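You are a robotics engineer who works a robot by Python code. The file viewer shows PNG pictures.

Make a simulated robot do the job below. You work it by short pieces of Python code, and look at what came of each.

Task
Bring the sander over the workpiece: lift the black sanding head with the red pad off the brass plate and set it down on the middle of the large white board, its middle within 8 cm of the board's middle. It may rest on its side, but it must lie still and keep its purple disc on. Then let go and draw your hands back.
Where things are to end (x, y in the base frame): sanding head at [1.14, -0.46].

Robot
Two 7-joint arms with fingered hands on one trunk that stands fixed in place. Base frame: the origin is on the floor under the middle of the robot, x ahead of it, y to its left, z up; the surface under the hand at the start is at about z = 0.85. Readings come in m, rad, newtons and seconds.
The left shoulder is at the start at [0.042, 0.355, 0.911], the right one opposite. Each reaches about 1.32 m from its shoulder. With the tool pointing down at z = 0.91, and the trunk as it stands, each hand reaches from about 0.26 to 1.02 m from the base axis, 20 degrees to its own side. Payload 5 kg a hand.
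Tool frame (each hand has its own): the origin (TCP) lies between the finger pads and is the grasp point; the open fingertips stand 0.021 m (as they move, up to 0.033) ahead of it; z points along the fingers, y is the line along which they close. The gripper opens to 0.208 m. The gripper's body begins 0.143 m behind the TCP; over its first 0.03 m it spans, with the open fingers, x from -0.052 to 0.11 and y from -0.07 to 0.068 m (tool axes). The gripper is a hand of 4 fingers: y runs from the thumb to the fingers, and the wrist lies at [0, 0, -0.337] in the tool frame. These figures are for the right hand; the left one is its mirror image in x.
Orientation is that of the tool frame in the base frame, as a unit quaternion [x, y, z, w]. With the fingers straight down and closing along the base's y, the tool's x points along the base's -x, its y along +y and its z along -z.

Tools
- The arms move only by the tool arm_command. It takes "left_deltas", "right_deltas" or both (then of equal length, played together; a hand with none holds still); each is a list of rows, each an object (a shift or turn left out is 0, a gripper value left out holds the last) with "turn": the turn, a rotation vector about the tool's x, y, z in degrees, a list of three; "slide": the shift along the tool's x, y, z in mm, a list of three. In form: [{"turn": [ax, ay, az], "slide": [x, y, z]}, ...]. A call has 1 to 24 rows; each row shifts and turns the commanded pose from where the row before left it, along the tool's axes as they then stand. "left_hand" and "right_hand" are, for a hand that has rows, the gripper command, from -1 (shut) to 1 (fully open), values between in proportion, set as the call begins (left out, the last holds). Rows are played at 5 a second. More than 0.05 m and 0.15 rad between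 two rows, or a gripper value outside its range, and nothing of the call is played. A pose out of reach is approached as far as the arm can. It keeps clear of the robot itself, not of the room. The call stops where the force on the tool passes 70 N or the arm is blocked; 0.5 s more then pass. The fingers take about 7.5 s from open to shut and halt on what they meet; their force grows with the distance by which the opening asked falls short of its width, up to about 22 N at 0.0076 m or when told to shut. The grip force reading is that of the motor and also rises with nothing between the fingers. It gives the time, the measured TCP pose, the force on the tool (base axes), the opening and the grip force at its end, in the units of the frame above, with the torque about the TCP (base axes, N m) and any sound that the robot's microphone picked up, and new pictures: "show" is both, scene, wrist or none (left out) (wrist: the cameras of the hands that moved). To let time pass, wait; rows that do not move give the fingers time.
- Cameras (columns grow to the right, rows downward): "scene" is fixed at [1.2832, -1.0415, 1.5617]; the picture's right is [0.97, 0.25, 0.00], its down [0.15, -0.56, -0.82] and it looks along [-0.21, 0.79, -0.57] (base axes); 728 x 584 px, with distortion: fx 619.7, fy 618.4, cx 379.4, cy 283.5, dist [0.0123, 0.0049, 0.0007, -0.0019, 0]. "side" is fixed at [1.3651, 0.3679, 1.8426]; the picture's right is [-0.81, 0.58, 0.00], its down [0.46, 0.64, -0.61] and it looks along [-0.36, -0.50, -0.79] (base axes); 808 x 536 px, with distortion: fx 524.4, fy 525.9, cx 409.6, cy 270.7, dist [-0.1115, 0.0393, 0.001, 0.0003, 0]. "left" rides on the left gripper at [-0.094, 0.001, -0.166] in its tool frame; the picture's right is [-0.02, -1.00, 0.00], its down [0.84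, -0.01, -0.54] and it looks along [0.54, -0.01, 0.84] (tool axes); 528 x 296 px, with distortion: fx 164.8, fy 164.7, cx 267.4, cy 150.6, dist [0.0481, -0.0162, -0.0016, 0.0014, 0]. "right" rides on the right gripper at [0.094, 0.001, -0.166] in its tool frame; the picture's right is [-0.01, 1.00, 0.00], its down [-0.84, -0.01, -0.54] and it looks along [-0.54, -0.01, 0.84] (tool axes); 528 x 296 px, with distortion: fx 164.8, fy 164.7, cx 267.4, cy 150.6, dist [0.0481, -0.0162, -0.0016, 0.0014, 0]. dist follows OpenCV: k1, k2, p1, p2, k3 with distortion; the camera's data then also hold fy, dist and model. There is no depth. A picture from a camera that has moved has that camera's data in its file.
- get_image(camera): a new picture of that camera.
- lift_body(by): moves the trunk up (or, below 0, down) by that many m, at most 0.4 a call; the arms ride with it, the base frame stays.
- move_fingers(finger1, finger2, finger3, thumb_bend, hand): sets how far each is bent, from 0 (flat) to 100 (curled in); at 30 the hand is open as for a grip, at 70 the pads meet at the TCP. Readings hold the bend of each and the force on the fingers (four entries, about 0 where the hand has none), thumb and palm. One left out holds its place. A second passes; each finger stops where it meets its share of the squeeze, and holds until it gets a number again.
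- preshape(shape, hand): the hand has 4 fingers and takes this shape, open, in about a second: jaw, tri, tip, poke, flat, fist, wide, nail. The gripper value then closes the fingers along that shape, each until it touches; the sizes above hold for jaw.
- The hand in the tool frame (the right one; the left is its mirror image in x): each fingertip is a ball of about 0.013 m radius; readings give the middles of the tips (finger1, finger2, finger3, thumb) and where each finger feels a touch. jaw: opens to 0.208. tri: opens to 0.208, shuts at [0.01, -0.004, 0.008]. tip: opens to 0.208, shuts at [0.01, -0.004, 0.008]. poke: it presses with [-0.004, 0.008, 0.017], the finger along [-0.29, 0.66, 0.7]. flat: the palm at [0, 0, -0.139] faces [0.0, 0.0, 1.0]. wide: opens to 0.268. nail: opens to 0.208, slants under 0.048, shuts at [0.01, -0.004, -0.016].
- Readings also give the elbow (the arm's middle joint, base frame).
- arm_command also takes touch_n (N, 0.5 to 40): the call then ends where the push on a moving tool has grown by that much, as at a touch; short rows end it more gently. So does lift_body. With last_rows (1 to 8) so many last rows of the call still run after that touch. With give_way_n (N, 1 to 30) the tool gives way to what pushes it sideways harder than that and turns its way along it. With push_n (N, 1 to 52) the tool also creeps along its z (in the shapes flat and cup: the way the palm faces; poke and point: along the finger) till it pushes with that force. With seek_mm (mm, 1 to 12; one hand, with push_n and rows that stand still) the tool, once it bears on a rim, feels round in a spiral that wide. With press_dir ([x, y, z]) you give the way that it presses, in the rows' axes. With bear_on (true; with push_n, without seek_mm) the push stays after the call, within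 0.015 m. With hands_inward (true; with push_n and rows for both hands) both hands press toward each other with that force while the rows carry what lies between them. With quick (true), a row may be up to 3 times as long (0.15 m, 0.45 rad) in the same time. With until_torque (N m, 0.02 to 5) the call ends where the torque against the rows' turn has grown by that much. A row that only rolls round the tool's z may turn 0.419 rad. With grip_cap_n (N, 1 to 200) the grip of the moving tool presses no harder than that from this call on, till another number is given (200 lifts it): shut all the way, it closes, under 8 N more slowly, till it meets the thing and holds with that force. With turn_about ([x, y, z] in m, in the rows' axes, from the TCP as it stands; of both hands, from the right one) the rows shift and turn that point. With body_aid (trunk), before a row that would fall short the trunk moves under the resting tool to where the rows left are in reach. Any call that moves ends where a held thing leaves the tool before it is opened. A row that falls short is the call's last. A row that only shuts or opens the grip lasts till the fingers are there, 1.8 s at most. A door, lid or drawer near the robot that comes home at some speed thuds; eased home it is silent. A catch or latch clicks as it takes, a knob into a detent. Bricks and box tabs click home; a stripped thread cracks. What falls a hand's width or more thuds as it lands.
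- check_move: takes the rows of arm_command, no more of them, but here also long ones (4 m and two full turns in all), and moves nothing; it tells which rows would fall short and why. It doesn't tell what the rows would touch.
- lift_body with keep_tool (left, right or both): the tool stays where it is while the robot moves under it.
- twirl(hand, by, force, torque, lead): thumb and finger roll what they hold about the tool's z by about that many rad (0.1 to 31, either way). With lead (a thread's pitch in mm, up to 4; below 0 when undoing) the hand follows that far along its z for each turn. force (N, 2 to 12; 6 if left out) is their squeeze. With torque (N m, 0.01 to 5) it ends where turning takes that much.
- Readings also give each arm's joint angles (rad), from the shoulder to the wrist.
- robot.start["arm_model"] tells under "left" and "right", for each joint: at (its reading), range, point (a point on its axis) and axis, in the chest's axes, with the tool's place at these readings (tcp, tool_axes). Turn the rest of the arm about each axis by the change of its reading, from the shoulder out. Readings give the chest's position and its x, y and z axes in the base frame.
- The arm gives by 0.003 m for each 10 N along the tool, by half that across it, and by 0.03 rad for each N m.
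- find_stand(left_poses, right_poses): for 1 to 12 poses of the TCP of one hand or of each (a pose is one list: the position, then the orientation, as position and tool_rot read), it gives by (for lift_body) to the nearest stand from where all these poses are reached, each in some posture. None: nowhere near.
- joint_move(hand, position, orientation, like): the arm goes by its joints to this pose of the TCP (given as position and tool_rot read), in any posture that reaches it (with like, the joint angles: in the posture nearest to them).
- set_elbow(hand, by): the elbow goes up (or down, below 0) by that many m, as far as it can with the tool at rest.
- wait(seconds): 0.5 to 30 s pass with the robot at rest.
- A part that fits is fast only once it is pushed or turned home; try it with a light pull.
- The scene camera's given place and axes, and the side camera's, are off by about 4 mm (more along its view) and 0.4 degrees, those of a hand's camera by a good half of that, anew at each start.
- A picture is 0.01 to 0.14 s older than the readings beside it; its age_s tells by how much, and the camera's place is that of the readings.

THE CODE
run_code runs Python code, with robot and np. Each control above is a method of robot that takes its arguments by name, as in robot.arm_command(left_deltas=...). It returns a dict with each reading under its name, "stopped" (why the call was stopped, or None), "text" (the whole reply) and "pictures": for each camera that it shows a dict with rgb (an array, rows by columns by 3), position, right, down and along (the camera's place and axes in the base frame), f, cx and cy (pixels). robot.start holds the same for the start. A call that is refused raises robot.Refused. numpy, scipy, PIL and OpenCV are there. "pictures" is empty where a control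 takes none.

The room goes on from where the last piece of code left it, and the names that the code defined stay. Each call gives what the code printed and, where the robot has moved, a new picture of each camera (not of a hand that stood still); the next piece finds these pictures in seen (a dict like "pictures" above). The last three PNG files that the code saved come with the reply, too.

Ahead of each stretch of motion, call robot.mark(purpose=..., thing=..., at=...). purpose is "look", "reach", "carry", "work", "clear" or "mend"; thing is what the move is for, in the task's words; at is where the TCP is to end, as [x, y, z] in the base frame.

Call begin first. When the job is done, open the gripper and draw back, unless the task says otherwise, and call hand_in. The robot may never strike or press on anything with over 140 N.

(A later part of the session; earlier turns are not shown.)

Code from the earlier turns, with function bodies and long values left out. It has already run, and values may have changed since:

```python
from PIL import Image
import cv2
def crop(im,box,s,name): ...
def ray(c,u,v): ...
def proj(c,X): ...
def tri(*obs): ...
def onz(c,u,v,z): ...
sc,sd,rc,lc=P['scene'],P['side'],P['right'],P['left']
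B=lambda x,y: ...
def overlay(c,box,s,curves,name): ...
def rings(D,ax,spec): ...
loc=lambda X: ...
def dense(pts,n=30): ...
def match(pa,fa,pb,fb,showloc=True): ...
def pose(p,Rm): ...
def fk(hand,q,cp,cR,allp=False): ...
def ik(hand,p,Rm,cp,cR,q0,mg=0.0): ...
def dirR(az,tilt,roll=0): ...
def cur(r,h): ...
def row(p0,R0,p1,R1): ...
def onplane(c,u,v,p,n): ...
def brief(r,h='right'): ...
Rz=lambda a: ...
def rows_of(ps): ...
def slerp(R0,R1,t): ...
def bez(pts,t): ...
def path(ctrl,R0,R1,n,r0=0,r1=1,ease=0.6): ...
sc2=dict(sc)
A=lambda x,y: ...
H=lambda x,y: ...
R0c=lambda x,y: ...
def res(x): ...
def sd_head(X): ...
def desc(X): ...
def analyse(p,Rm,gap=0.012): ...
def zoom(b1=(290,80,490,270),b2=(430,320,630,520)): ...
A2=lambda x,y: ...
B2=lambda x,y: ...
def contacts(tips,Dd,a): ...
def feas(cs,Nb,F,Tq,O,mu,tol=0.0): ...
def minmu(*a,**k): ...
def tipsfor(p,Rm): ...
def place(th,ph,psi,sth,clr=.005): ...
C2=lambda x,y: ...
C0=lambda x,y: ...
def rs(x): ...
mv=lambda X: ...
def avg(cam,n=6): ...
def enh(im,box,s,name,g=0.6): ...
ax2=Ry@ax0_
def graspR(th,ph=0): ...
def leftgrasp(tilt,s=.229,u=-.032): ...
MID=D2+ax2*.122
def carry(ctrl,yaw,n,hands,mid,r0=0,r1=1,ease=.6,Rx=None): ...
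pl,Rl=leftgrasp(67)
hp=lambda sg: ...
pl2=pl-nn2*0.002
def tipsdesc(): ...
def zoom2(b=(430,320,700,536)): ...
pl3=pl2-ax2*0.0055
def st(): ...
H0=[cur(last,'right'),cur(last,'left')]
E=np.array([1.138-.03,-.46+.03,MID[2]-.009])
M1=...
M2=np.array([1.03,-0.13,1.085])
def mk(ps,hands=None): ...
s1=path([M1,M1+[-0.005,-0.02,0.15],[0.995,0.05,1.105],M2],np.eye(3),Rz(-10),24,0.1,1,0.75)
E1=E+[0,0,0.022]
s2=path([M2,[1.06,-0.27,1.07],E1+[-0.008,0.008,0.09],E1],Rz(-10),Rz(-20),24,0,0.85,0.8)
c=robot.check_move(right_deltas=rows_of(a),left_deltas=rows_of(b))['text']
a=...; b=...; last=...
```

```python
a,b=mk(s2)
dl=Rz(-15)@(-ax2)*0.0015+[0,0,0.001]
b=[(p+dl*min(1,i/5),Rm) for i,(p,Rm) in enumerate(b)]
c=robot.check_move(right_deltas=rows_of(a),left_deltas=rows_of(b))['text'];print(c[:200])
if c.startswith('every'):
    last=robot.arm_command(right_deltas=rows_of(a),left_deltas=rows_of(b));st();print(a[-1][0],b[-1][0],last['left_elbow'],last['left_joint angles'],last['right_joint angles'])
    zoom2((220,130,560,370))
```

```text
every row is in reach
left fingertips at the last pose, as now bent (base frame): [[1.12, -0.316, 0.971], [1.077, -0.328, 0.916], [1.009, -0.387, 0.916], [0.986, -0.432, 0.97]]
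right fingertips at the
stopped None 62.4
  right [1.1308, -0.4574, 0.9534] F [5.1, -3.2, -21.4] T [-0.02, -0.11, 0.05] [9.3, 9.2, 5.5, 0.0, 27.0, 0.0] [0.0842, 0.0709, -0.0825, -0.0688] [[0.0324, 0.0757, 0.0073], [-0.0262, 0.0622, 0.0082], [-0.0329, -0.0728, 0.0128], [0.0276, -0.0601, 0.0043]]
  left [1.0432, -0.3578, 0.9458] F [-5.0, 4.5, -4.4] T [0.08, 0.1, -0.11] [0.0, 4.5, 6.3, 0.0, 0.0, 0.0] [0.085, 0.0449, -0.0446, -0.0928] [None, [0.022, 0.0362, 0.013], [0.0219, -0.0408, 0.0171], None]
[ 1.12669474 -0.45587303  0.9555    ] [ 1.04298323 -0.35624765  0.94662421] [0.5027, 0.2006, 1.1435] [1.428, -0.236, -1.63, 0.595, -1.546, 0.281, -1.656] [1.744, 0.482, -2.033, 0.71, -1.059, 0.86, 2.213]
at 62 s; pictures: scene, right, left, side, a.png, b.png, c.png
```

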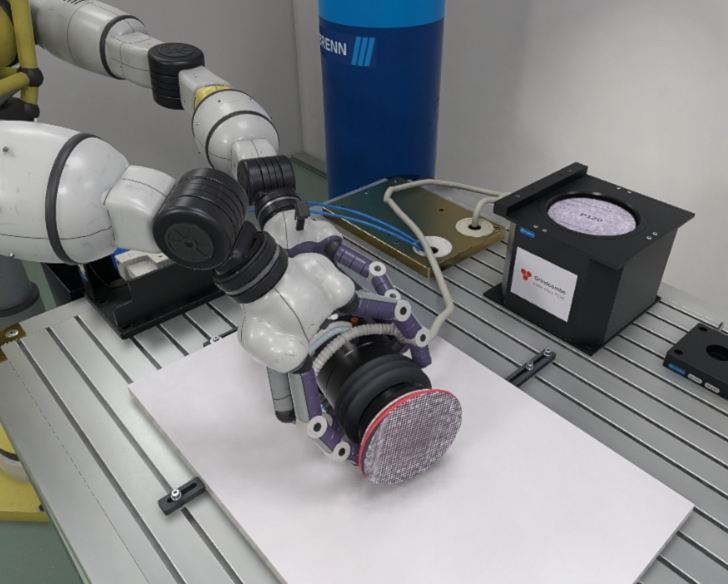

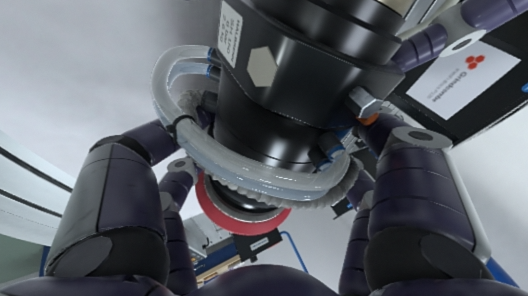

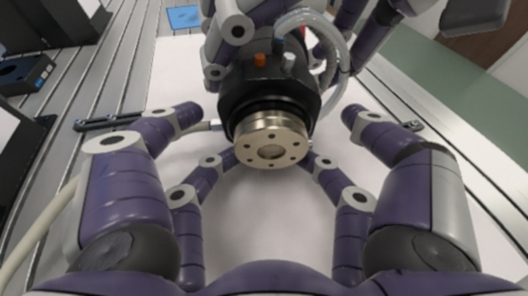

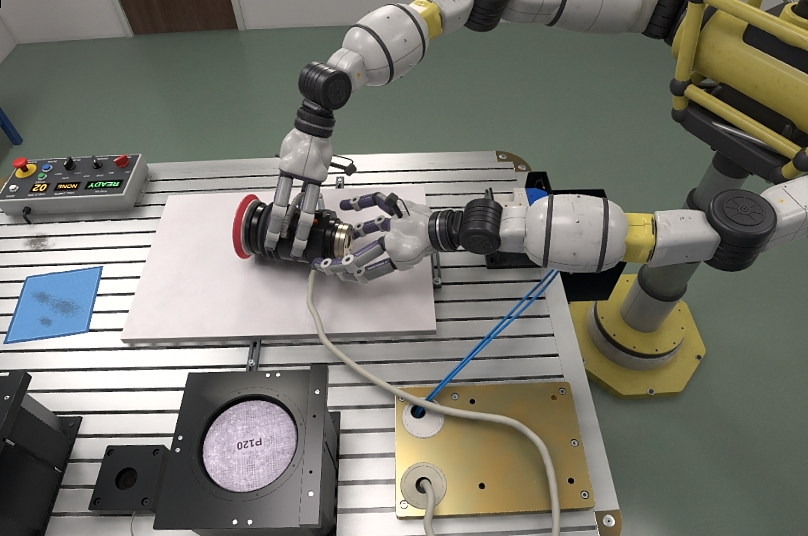

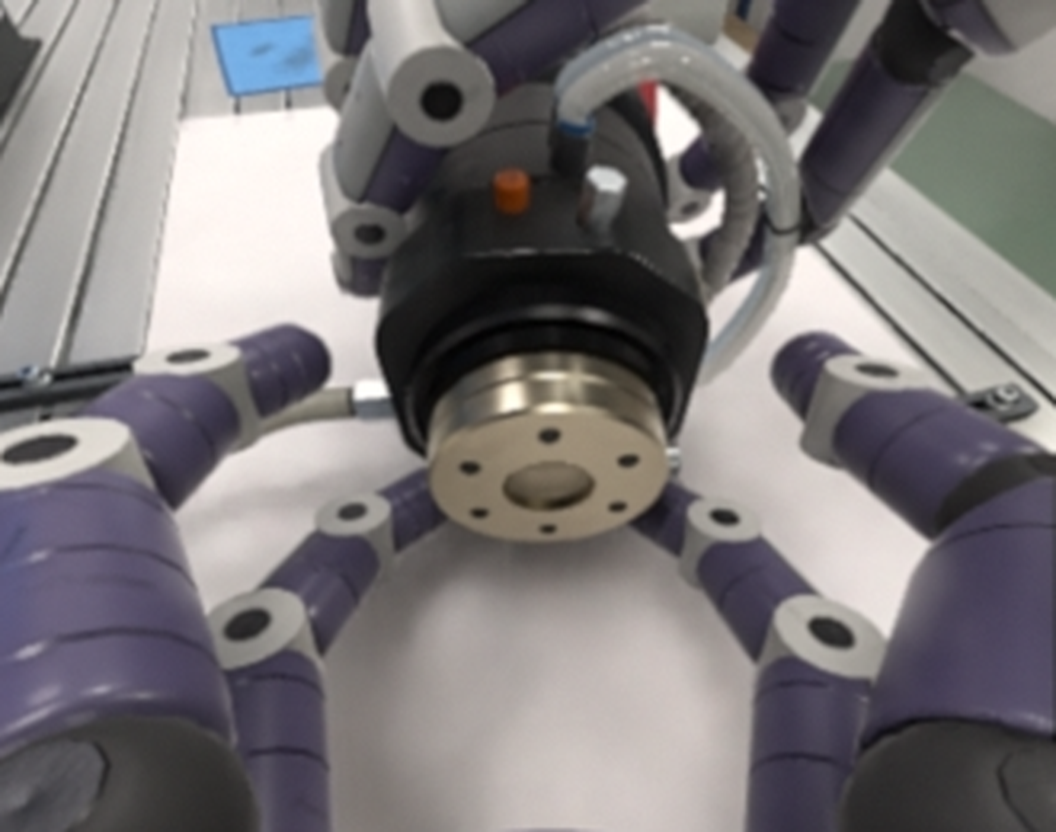

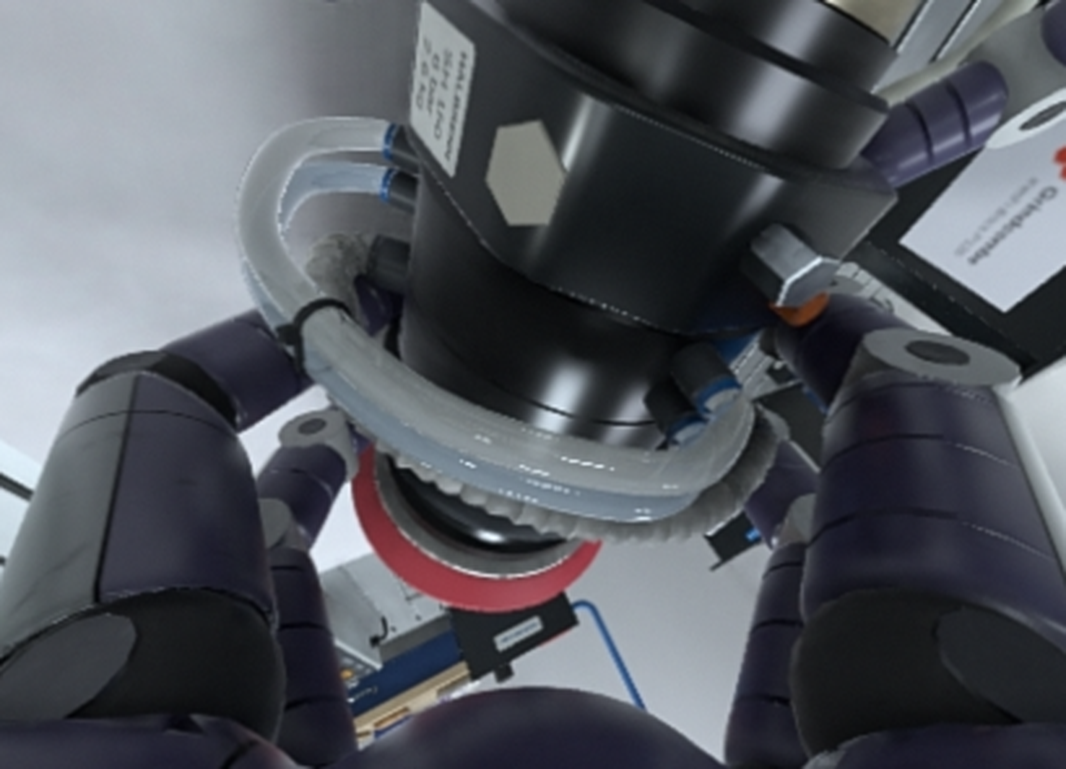

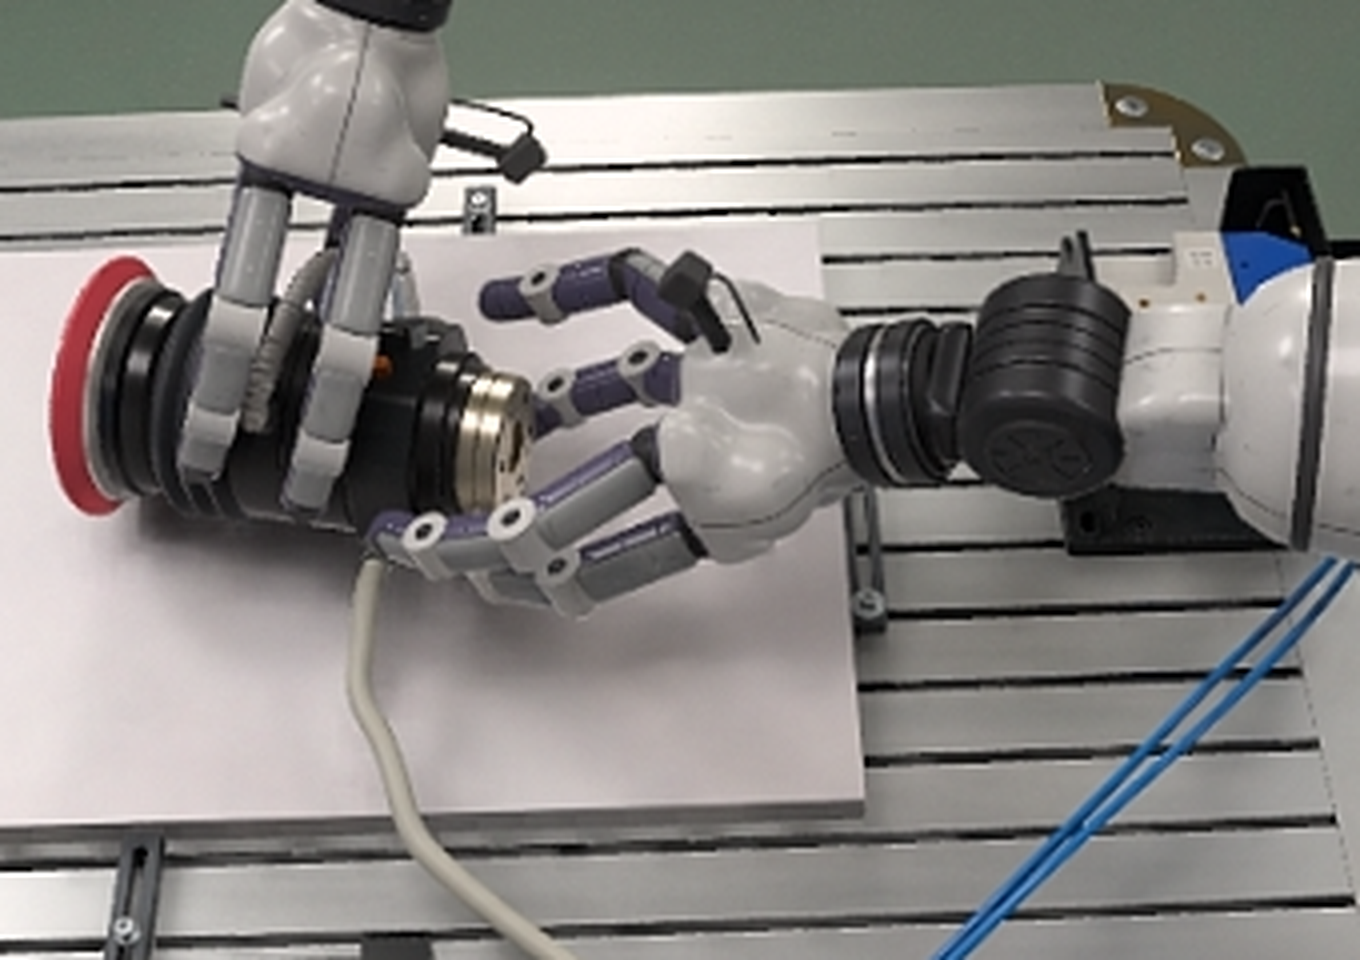

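```python
a,b=mk(path([E1,E+[0,0,-0.001]],Rz(-20),Rz(-20),11,ease=0.3))
last=robot.arm_command(right_deltas=rows_of(a),left_deltas=rows_of(b),touch_n=24);st()
for h in('right','left'):
    p,Rm=cur(last,h);print([round((p+Rm@np.array(t))[2]-.013-.868,4) for t in last[h+'_fingertips']])
zoom2((220,130,560,370))
```

```text
stopped None 64.9
  right [1.1282, -0.4558, 0.94] F [2.0, -1.7, 0.2] T [0.08, -0.64, 0.22] [9.7, 10.9, 4.3, 0.1, 21.5, 0.1] [0.0845, 0.0725, -0.0824, -0.0668] [[0.0325, 0.0766, 0.0072], [-0.0252, 0.0629, 0.0073], [-0.0326, -0.0717, 0.0139], [0.0285, -0.0597, 0.0055]]
  left [1.043, -0.3552, 0.9251] F [-3.5, 3.1, -2.1] T [0.07, 0.11, -0.17] [0.0, 2.3, 5.2, 0.0, 0.0, 0.0] [0.085, 0.0441, -0.0438, -0.0928] [None, [0.0211, 0.0359, 0.0118], [0.0216, -0.0392, 0.0161], None]
[np.float64(0.0744), np.float64(0.0948), np.float64(0.025), np.float64(0.0107)]
[np.float64(0.0683), np.float64(0.0123), np.float64(0.0129), np.float64(0.0673)]
at 65 s; pictures: scene, right, left, side, a.png, b.png, c.png
```

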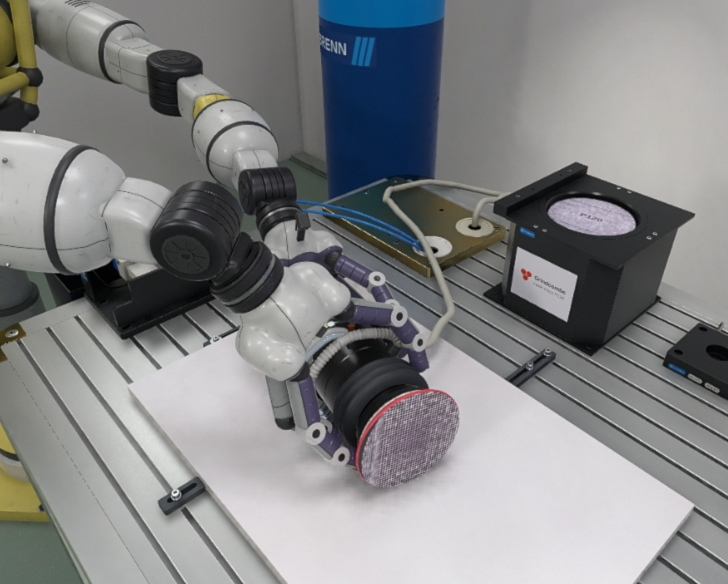

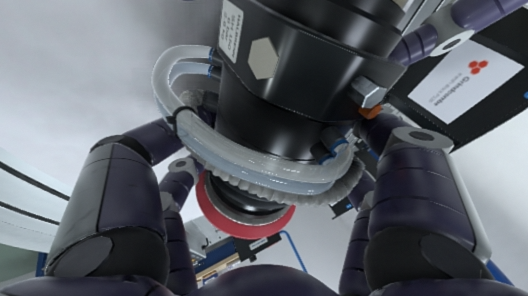

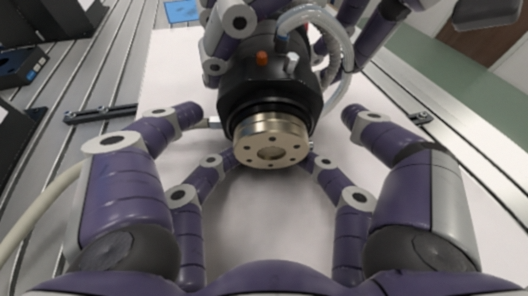

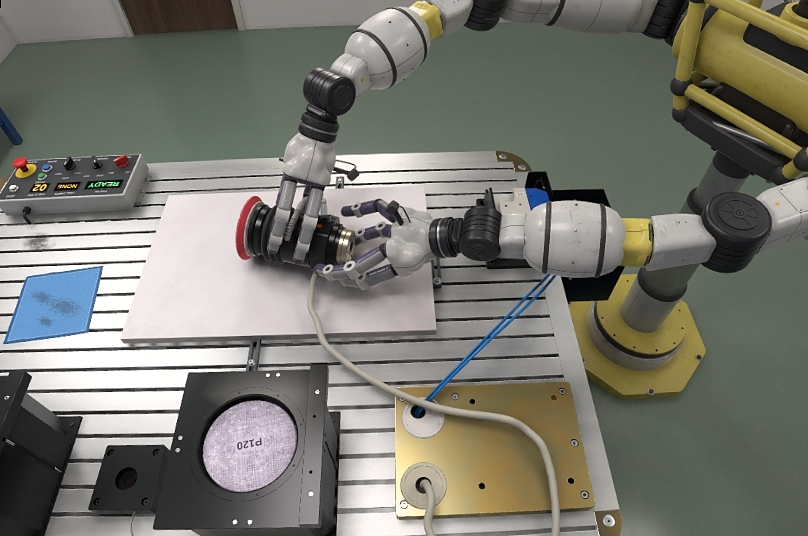

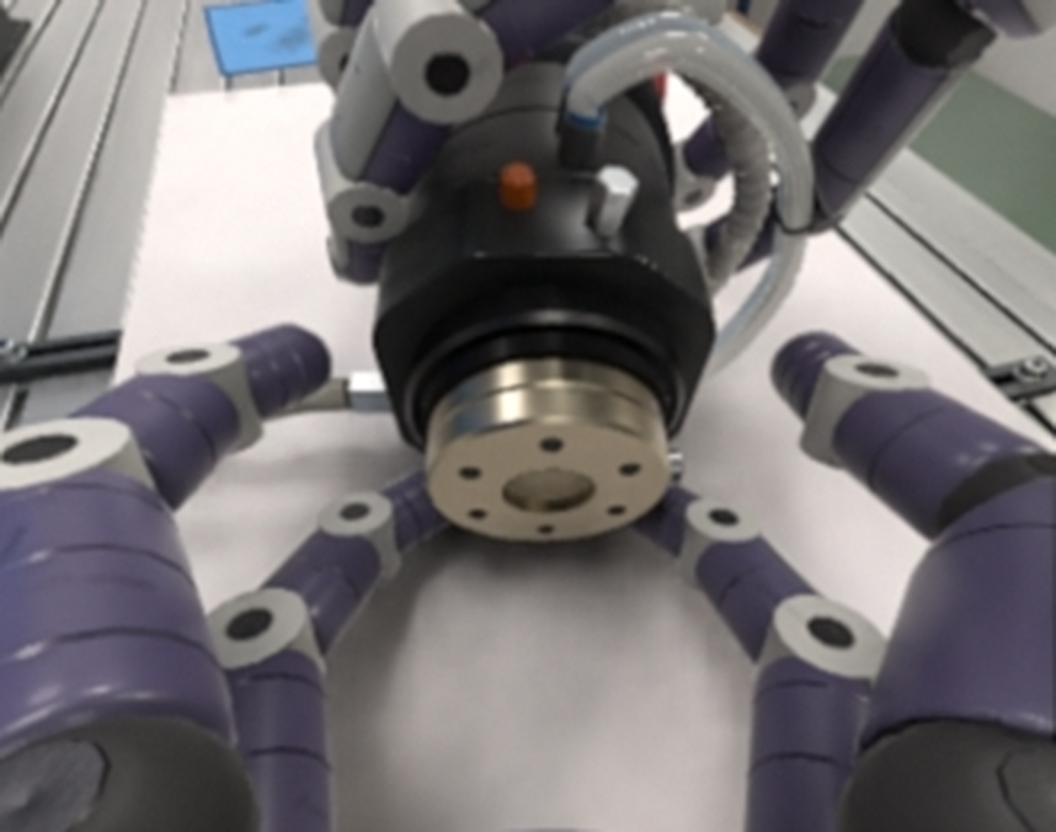

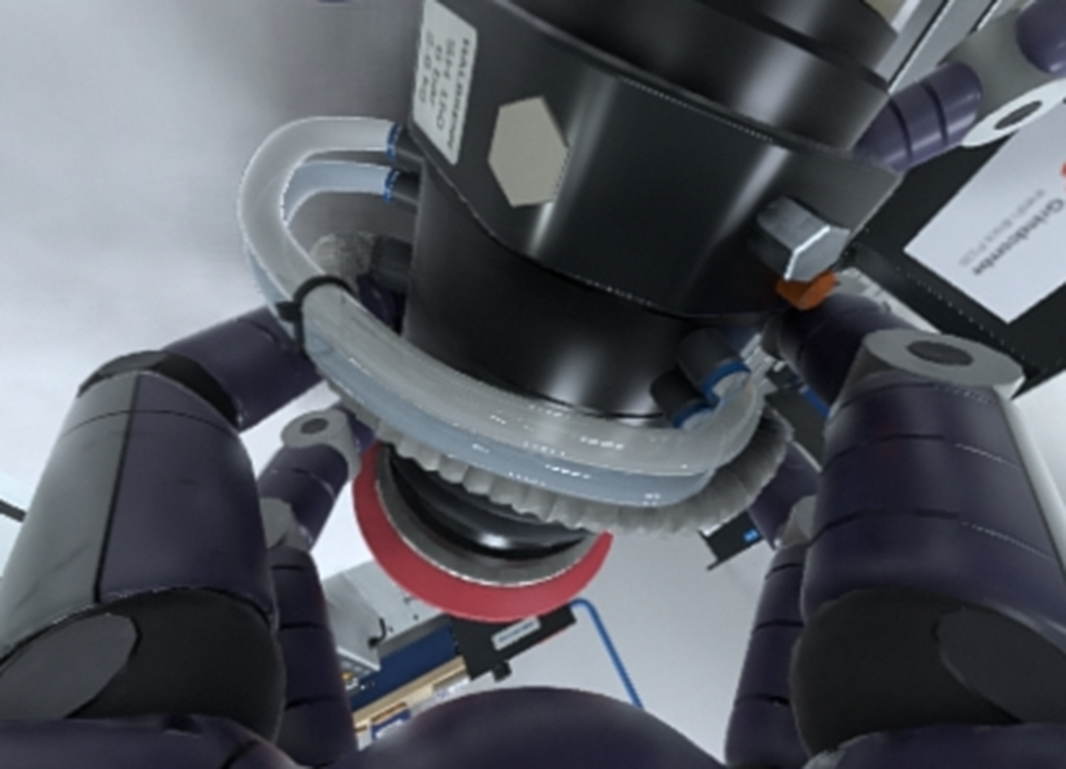

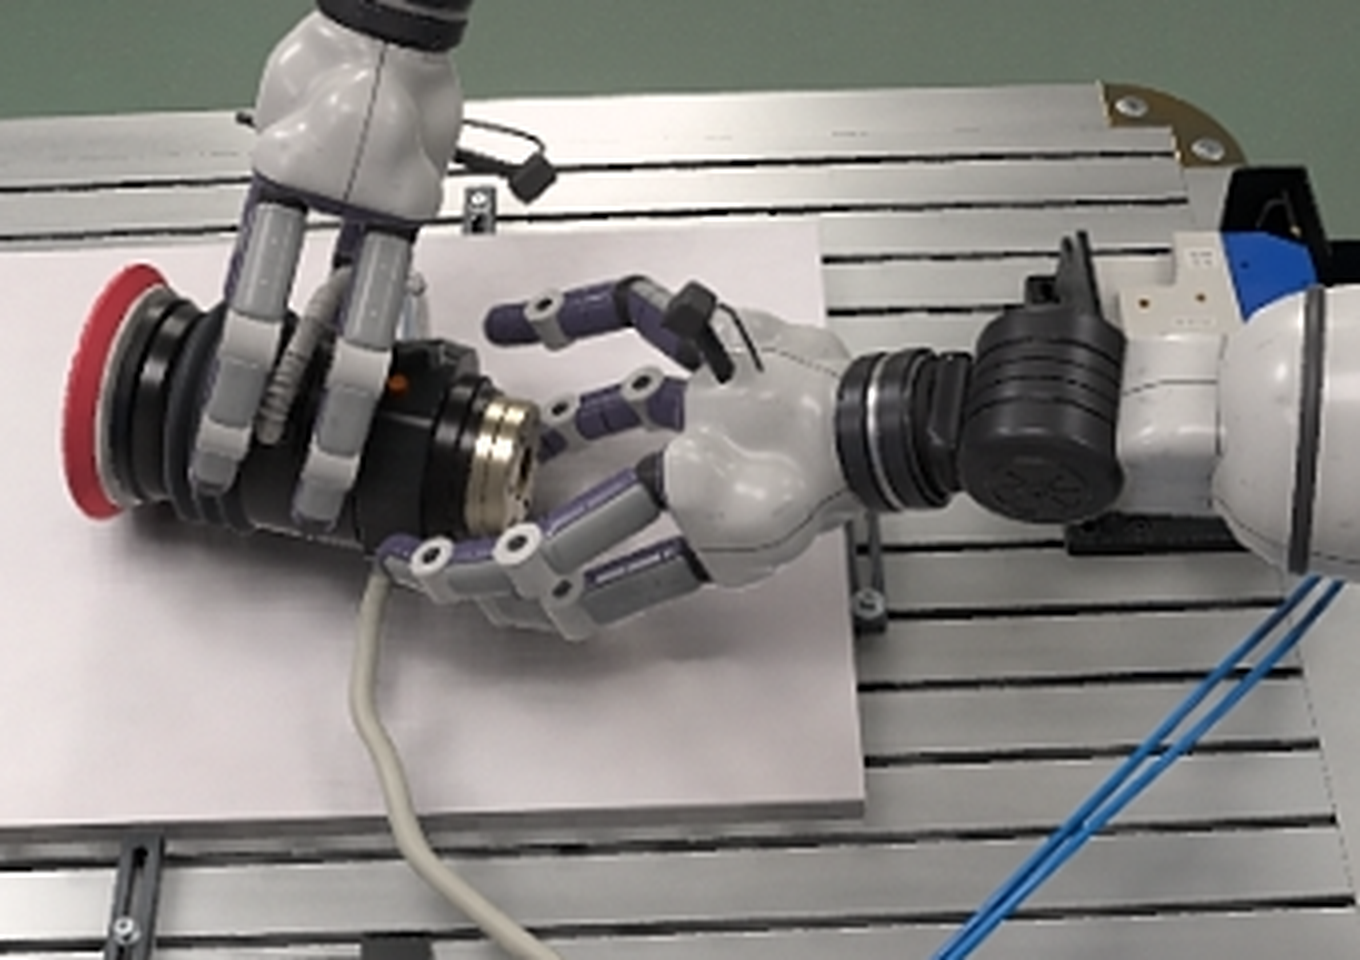

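```python
endR=np.array([0.80,-0.56,1.16]);endL=np.array([0.70,0.15,1.14])
robot.mark(purpose='clear',thing='sanding head',at=endR.tolist())
last=robot.move_fingers(finger2=42,finger3=42,hand='left');st()
last=robot.move_fingers(finger1=32,finger2=34,finger3=35,thumb_bend=43,hand='right');st()
for h in('right','left'):
    p,Rm=cur(last,h);print([round((p+Rm@np.array(t))[2]-.013-.868,4) for t in last[h+'_fingertips']])
zoom2((220,130,560,370))
```

```text
stopped None 66.2
  right [1.1268, -0.457, 0.9398] F [-0.6, -4.1, 0.7] T [0.12, -0.6, 0.05] [9.4, 10.9, 4.7, 0.0, 21.7, 0.0] [0.0845, 0.0725, -0.0824, -0.0668] [[0.0317, 0.0757, 0.0071], [-0.0261, 0.0632, 0.007], [-0.0328, -0.0722, 0.0114], [0.029, -0.0593, 0.0057]]
  left [1.0422, -0.3564, 0.9224] F [-0.1, 0.4, -0.3] T [-0.02, 0.0, 0.02] [0.0, 0.1, 0.0, 0.0, 0.0, 0.0] [0.085, 0.0741, -0.0769, -0.0928] None
stopped None 67.7
  right [1.1255, -0.456, 0.9355] F [-0.1, -1.6, 5.3] T [-0.34, 0.31, 0.05] [0.0, 0.0, 0.0, 0.0, 5.0, 0.1] [0.106, 0.1004, -0.1031, -0.0765] [None, None, None, [0.0381, -0.0819, 0.0222]]
  left [1.043, -0.3577, 0.925] F [-0.5, 0.5, -0.4] T [0.06, 0.0, 0.01] [0.0, 0.0, 0.1, 0.0, 0.1, 0.0] [0.085, 0.0846, -0.0851, -0.0914] None
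[np.float64(0.0777), np.float64(0.0976), np.float64(0.0132), np.float64(0.0059)]
[np.float64(0.0684), np.float64(0.0139), np.float64(0.0139), np.float64(0.0674)]
at 68 s; pictures: scene, right, side, a.png, b.png, c.png
```

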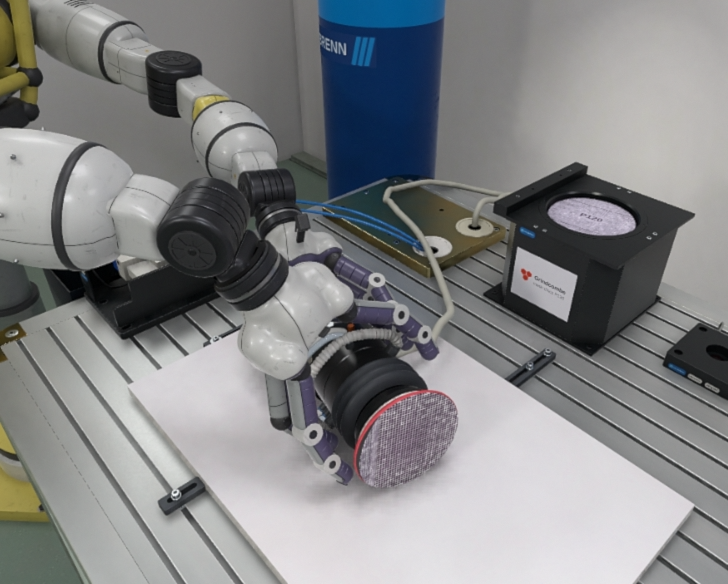

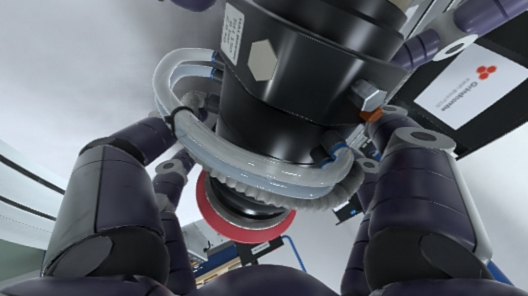

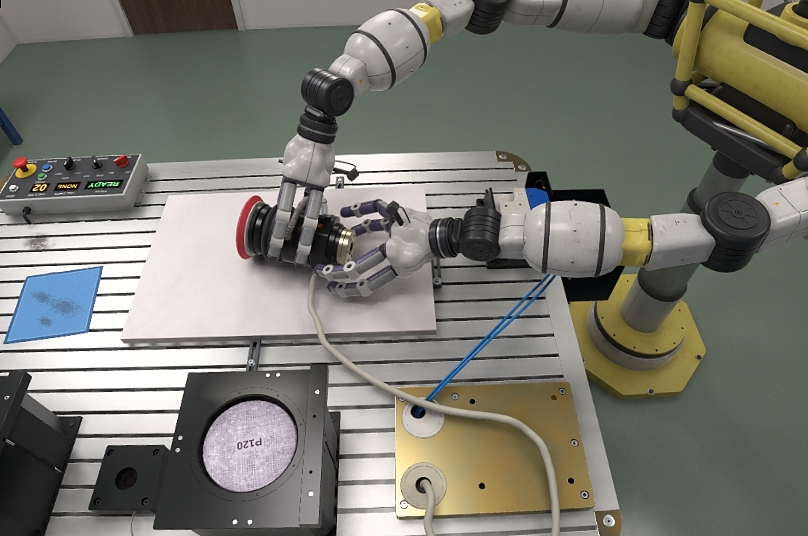

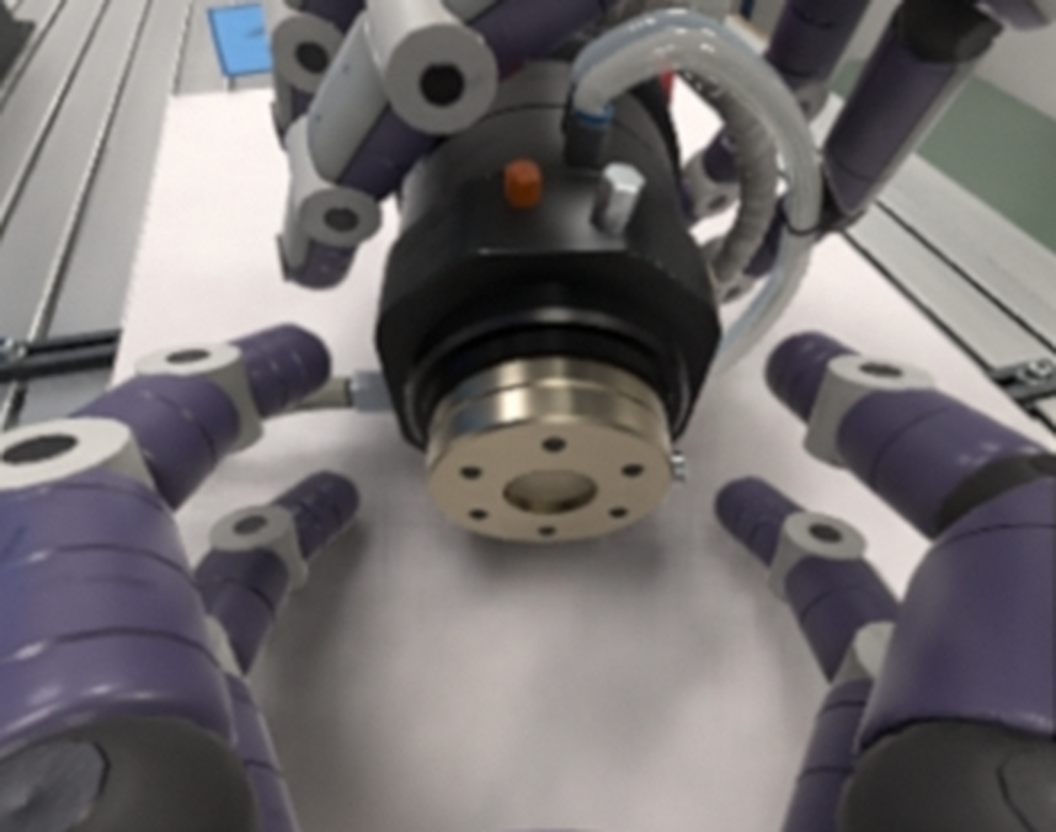

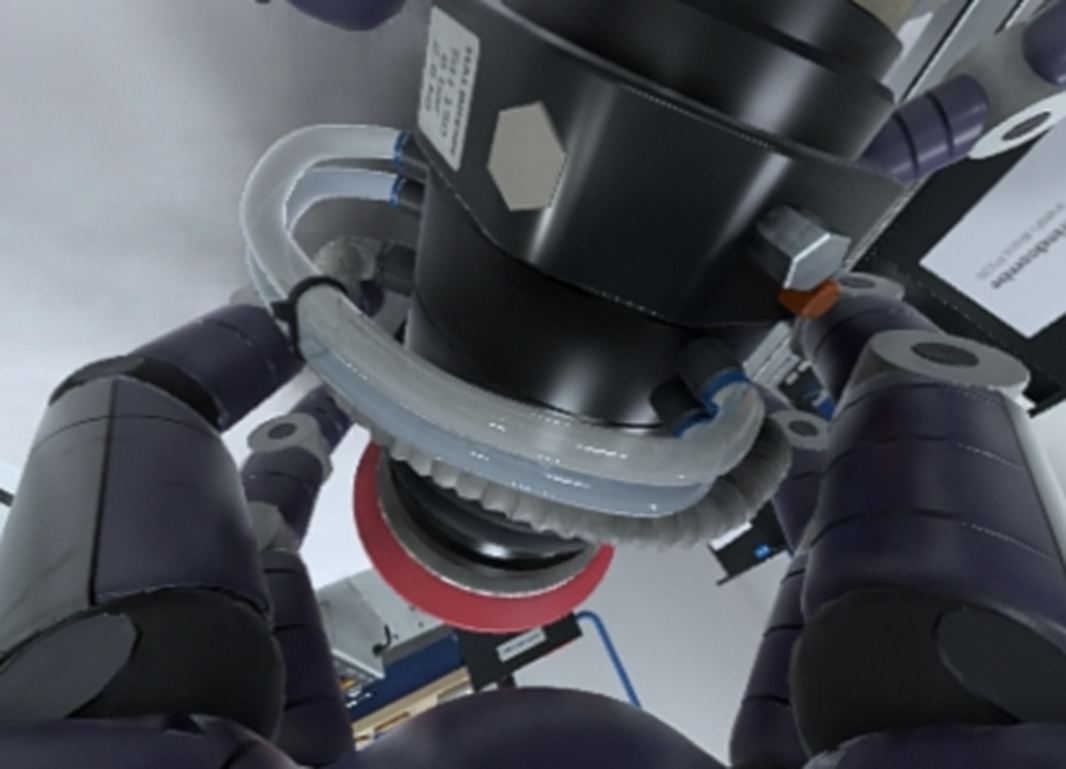

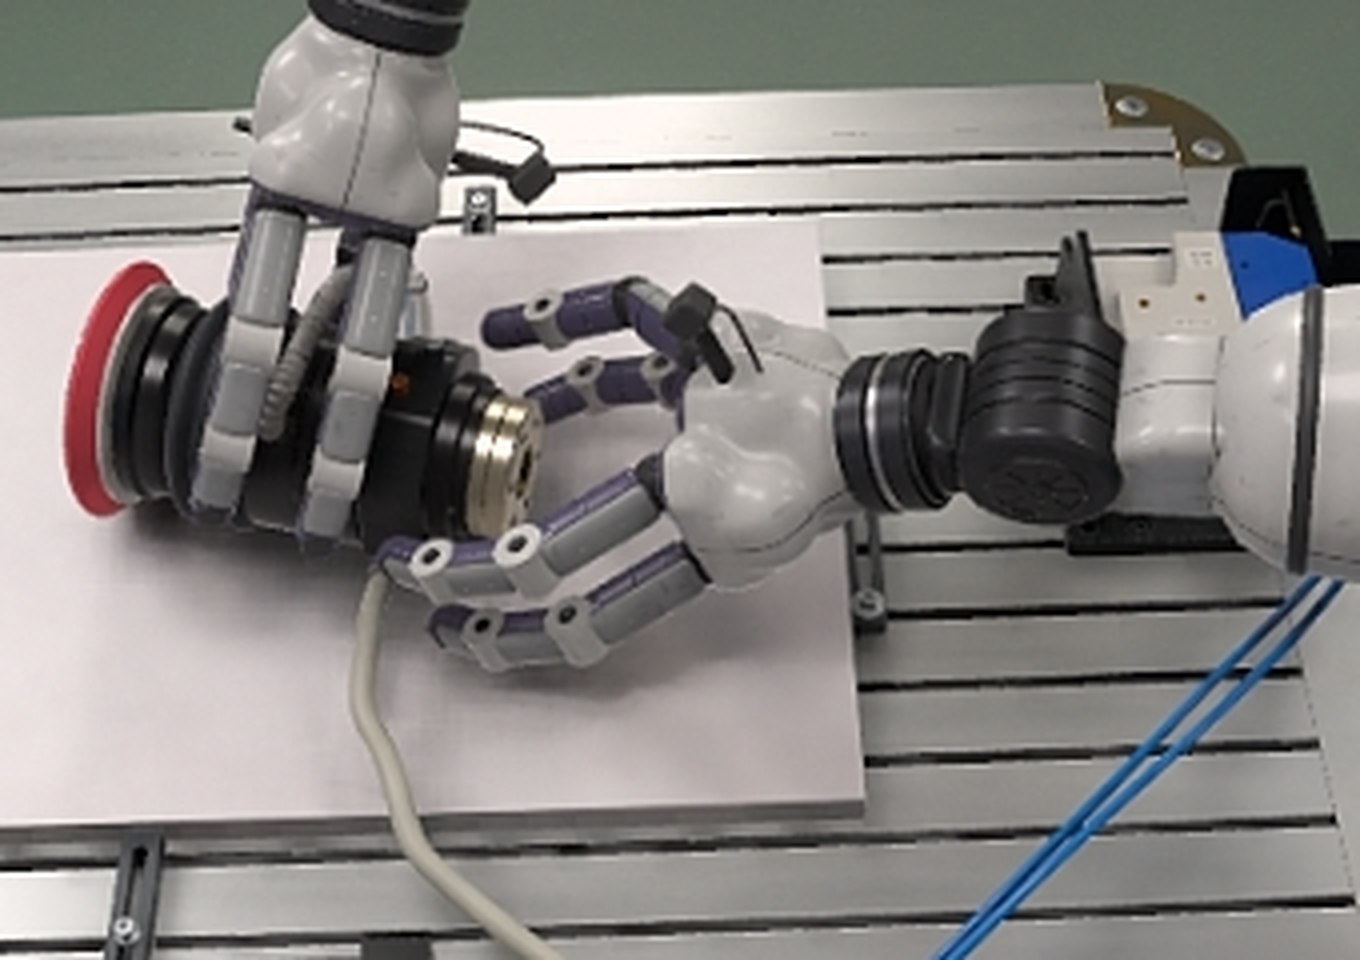

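```python
pa,Ra=cur(last,'right');pb,Rb=cur(last,'left');Q=Rz(-20);Gd=Q@graspR(31.5,0)
pa1=pa-Gd[:,2]*0.12-Gd[:,1]*0.006;pb1=pb-Rb[:,2]*0.12+[0,0,0.01]
A1=path([pa,pa-Gd[:,2]*0.03-Gd[:,1]*0.007-Gd[:,0]*0.002,pa1],Ra,Ra,9,ease=.6);B1=path([pb,pb1],Rb,Rb,9,ease=.6)
endR=np.array([0.90,-0.56,1.17]);endL=np.array([0.78,0.03,1.15])
A2_=path([pa1,pa1-Gd[:,2]*0.08,endR],Ra,Ra,13);B2_=path([pb1,pb1-Rb[:,2]*0.1+[0,0,.06],endL],Rb,Rz(20)@Rb,13)
c=robot.check_move(right_deltas=rows_of(A1+A2_[1:]),left_deltas=rows_of(B1+B2_[1:]))['text'];print(c)
print([(p+Rm@np.array([.029,.117,.008])).round(2).tolist() for p,Rm in B2_[::2]])
if c.startswith('every'):
    robot.mark(purpose='clear',thing='sanding head',at=endR.tolist())
    last=robot.arm_command(right_deltas=rows_of(A1),left_deltas=rows_of(B1));st()
    if last['stopped'] is None and max(last['right_finger forces']+last['left_finger forces'])<1:
        last=robot.arm_command(right_deltas=rows_of(A2_),left_deltas=rows_of(B2_),right_hand=1,left_hand=1);st()
```

```text
every row is in reach
left fingertips at the last pose, as now bent (base frame): [[0.839, 0.096, 1.173], [0.82, 0.107, 1.12], [0.737, -0.042, 1.119], [0.753, -0.058, 1.173]]
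right fingertips at the last pose, as now bent (base frame): [[0.924, -0.456, 1.189], [0.965, -0.492, 1.209], [0.888, -0.659, 1.122], [0.852, -0.607, 1.114]]
[[1.06, -0.19, 0.95], [1.04, -0.17, 0.98], [1.0, -0.12, 1.02], [0.96, -0.06, 1.05], [0.91, 0.01, 1.08], [0.87, 0.07, 1.1], [0.84, 0.12, 1.12]]
stopped None 70.0
  right [1.0696, -0.4933, 1.0302] F [0.0, -0.3, -0.8] T [0.03, 0.01, 0.03] [0.0, 0.0, 0.1, 0.0, 0.0, 0.1] [0.1123, 0.1058, -0.1044, -0.0765] None
  left [0.9726, -0.2741, 0.9792] F [-0.4, -0.2, -1.3] T [-0.03, 0.0, 0.0] [0.0, 0.0, 0.0, 0.0, 0.0, 0.0] [0.085, 0.0846, -0.0851, -0.0914] None
stopped None 73.0
  right [0.9, -0.5612, 1.1633] F [0.7, 1.0, -0.1] T [-0.07, -0.01, -0.02] [0.0, 0.0, 0.1, 0.0, 0.0, 0.0] [0.1172, 0.1156, -0.117, -0.1165] None
  left [0.7786, 0.0309, 1.1501] F [-0.1, -0.2, -0.8] T [0.06, -0.01, 0.1] [0.1, 0.0, 0.0, 0.0, 0.0, 0.0] [0.1157, 0.1168, -0.1166, -0.1168] None
at 73 s; pictures: scene, right, left, side
```

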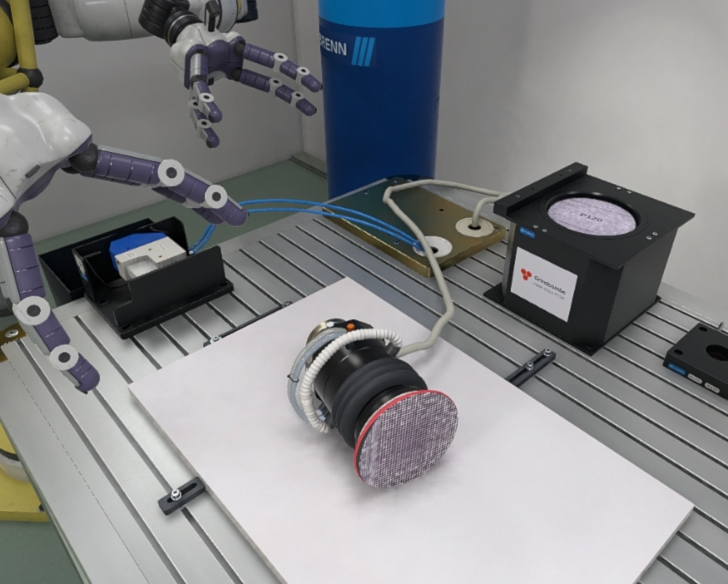

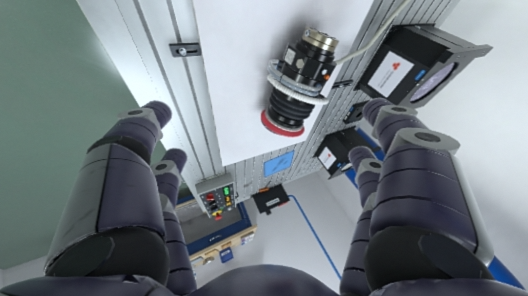

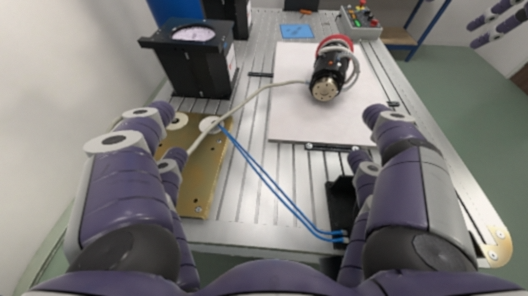

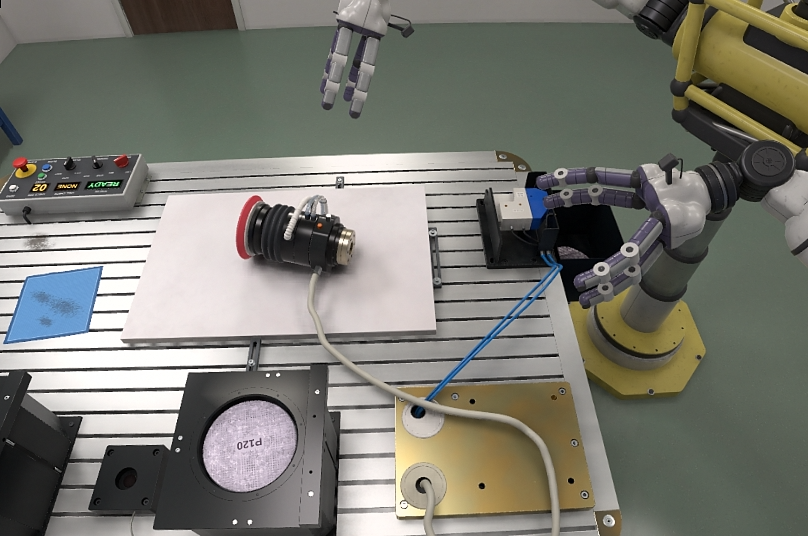

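```python
F0=dict(seen)
robot.wait(seconds=2)
F1={k:robot.get_image(camera=k)['pictures'][k] for k in('scene','side','left')}
gr=lambda im:cv2.cvtColor(im[310:500,280:470],cv2.COLOR_RGB2GRAY).astype(np.float32)
print('shift px',cv2.phaseCorrelate(gr(F0['scene']['rgb']),gr(F1['scene']['rgb'])))
d,e1=tri((sc2,408,439),(sd,248,227));fl,e2=tri((F1['left'],323,91),(sd,348,248))
m=(d+fl)/2;print(d,e1,fl,e2,np.linalg.norm(d-fl),m,np.linalg.norm(m[:2]-[1.14,-.46]))
crop(F1['scene']['rgb'],(260,290,490,510),4,'a.png')
Image.fromarray(np.vstack([sd['rgb'][130:],F1['side']['rgb'][130:]])).save('b.png')
```

```text
shift px ((-0.00042868429741815817, -0.007688648035014012), 1.0003091403179698)
[ 1.1895 -0.5204  0.9513] [0.0014, 0.0014] [ 1.0295 -0.3378  0.9353] [0.0022, 0.0022] 0.24330795301428182 [ 1.1095 -0.4291  0.9433] 0.0434172776668458
at 75 s; pictures: scene, side, a.png, b.png
```

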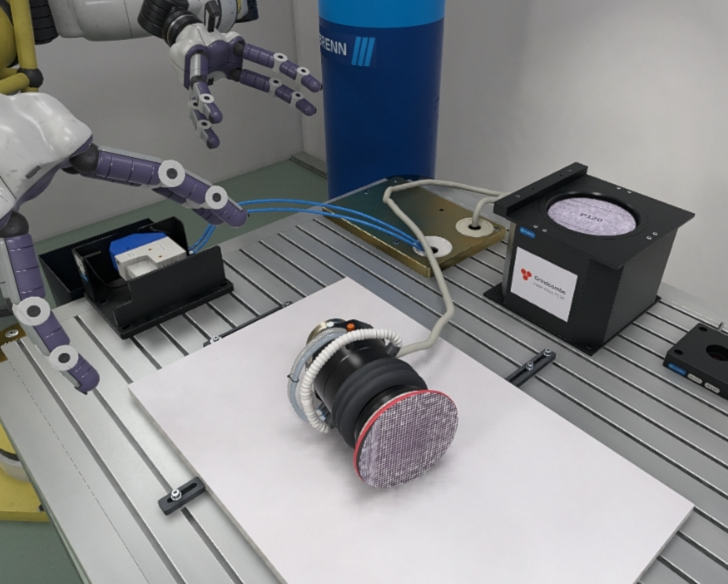

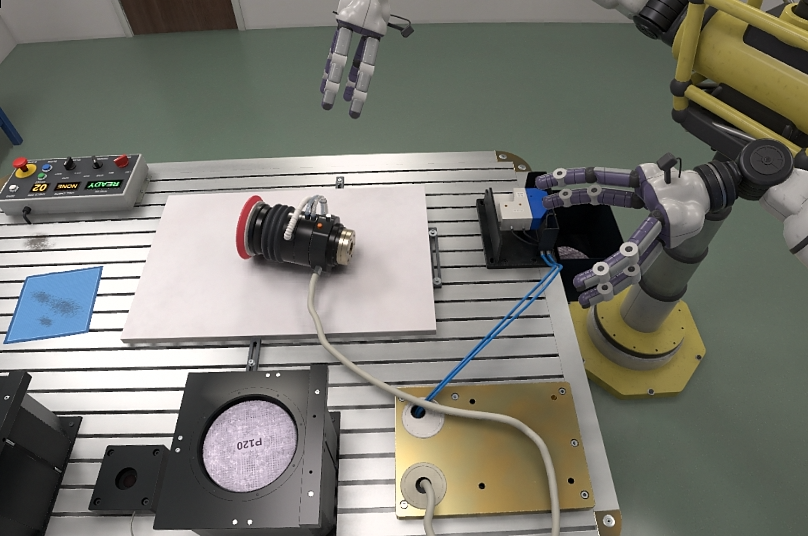

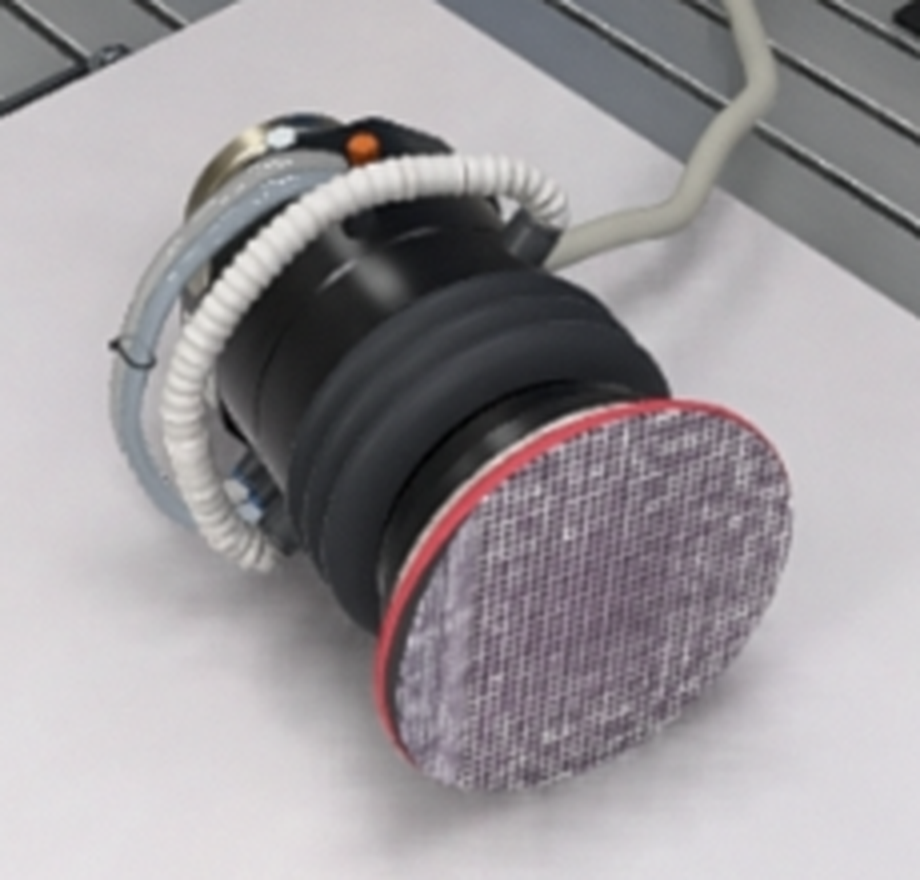

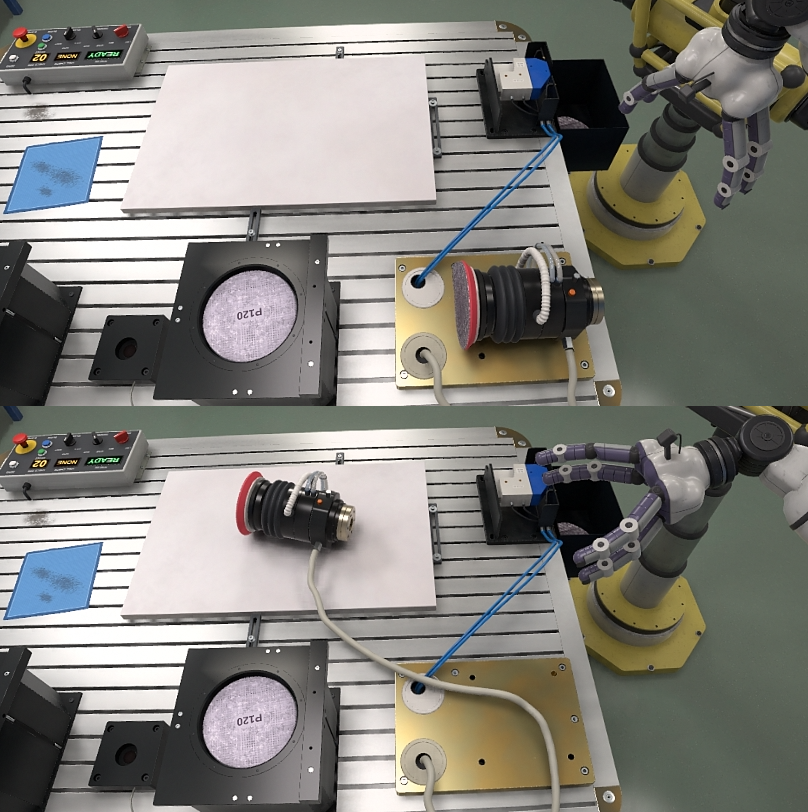

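Request:
hand_in()

```text
Handed in.
```

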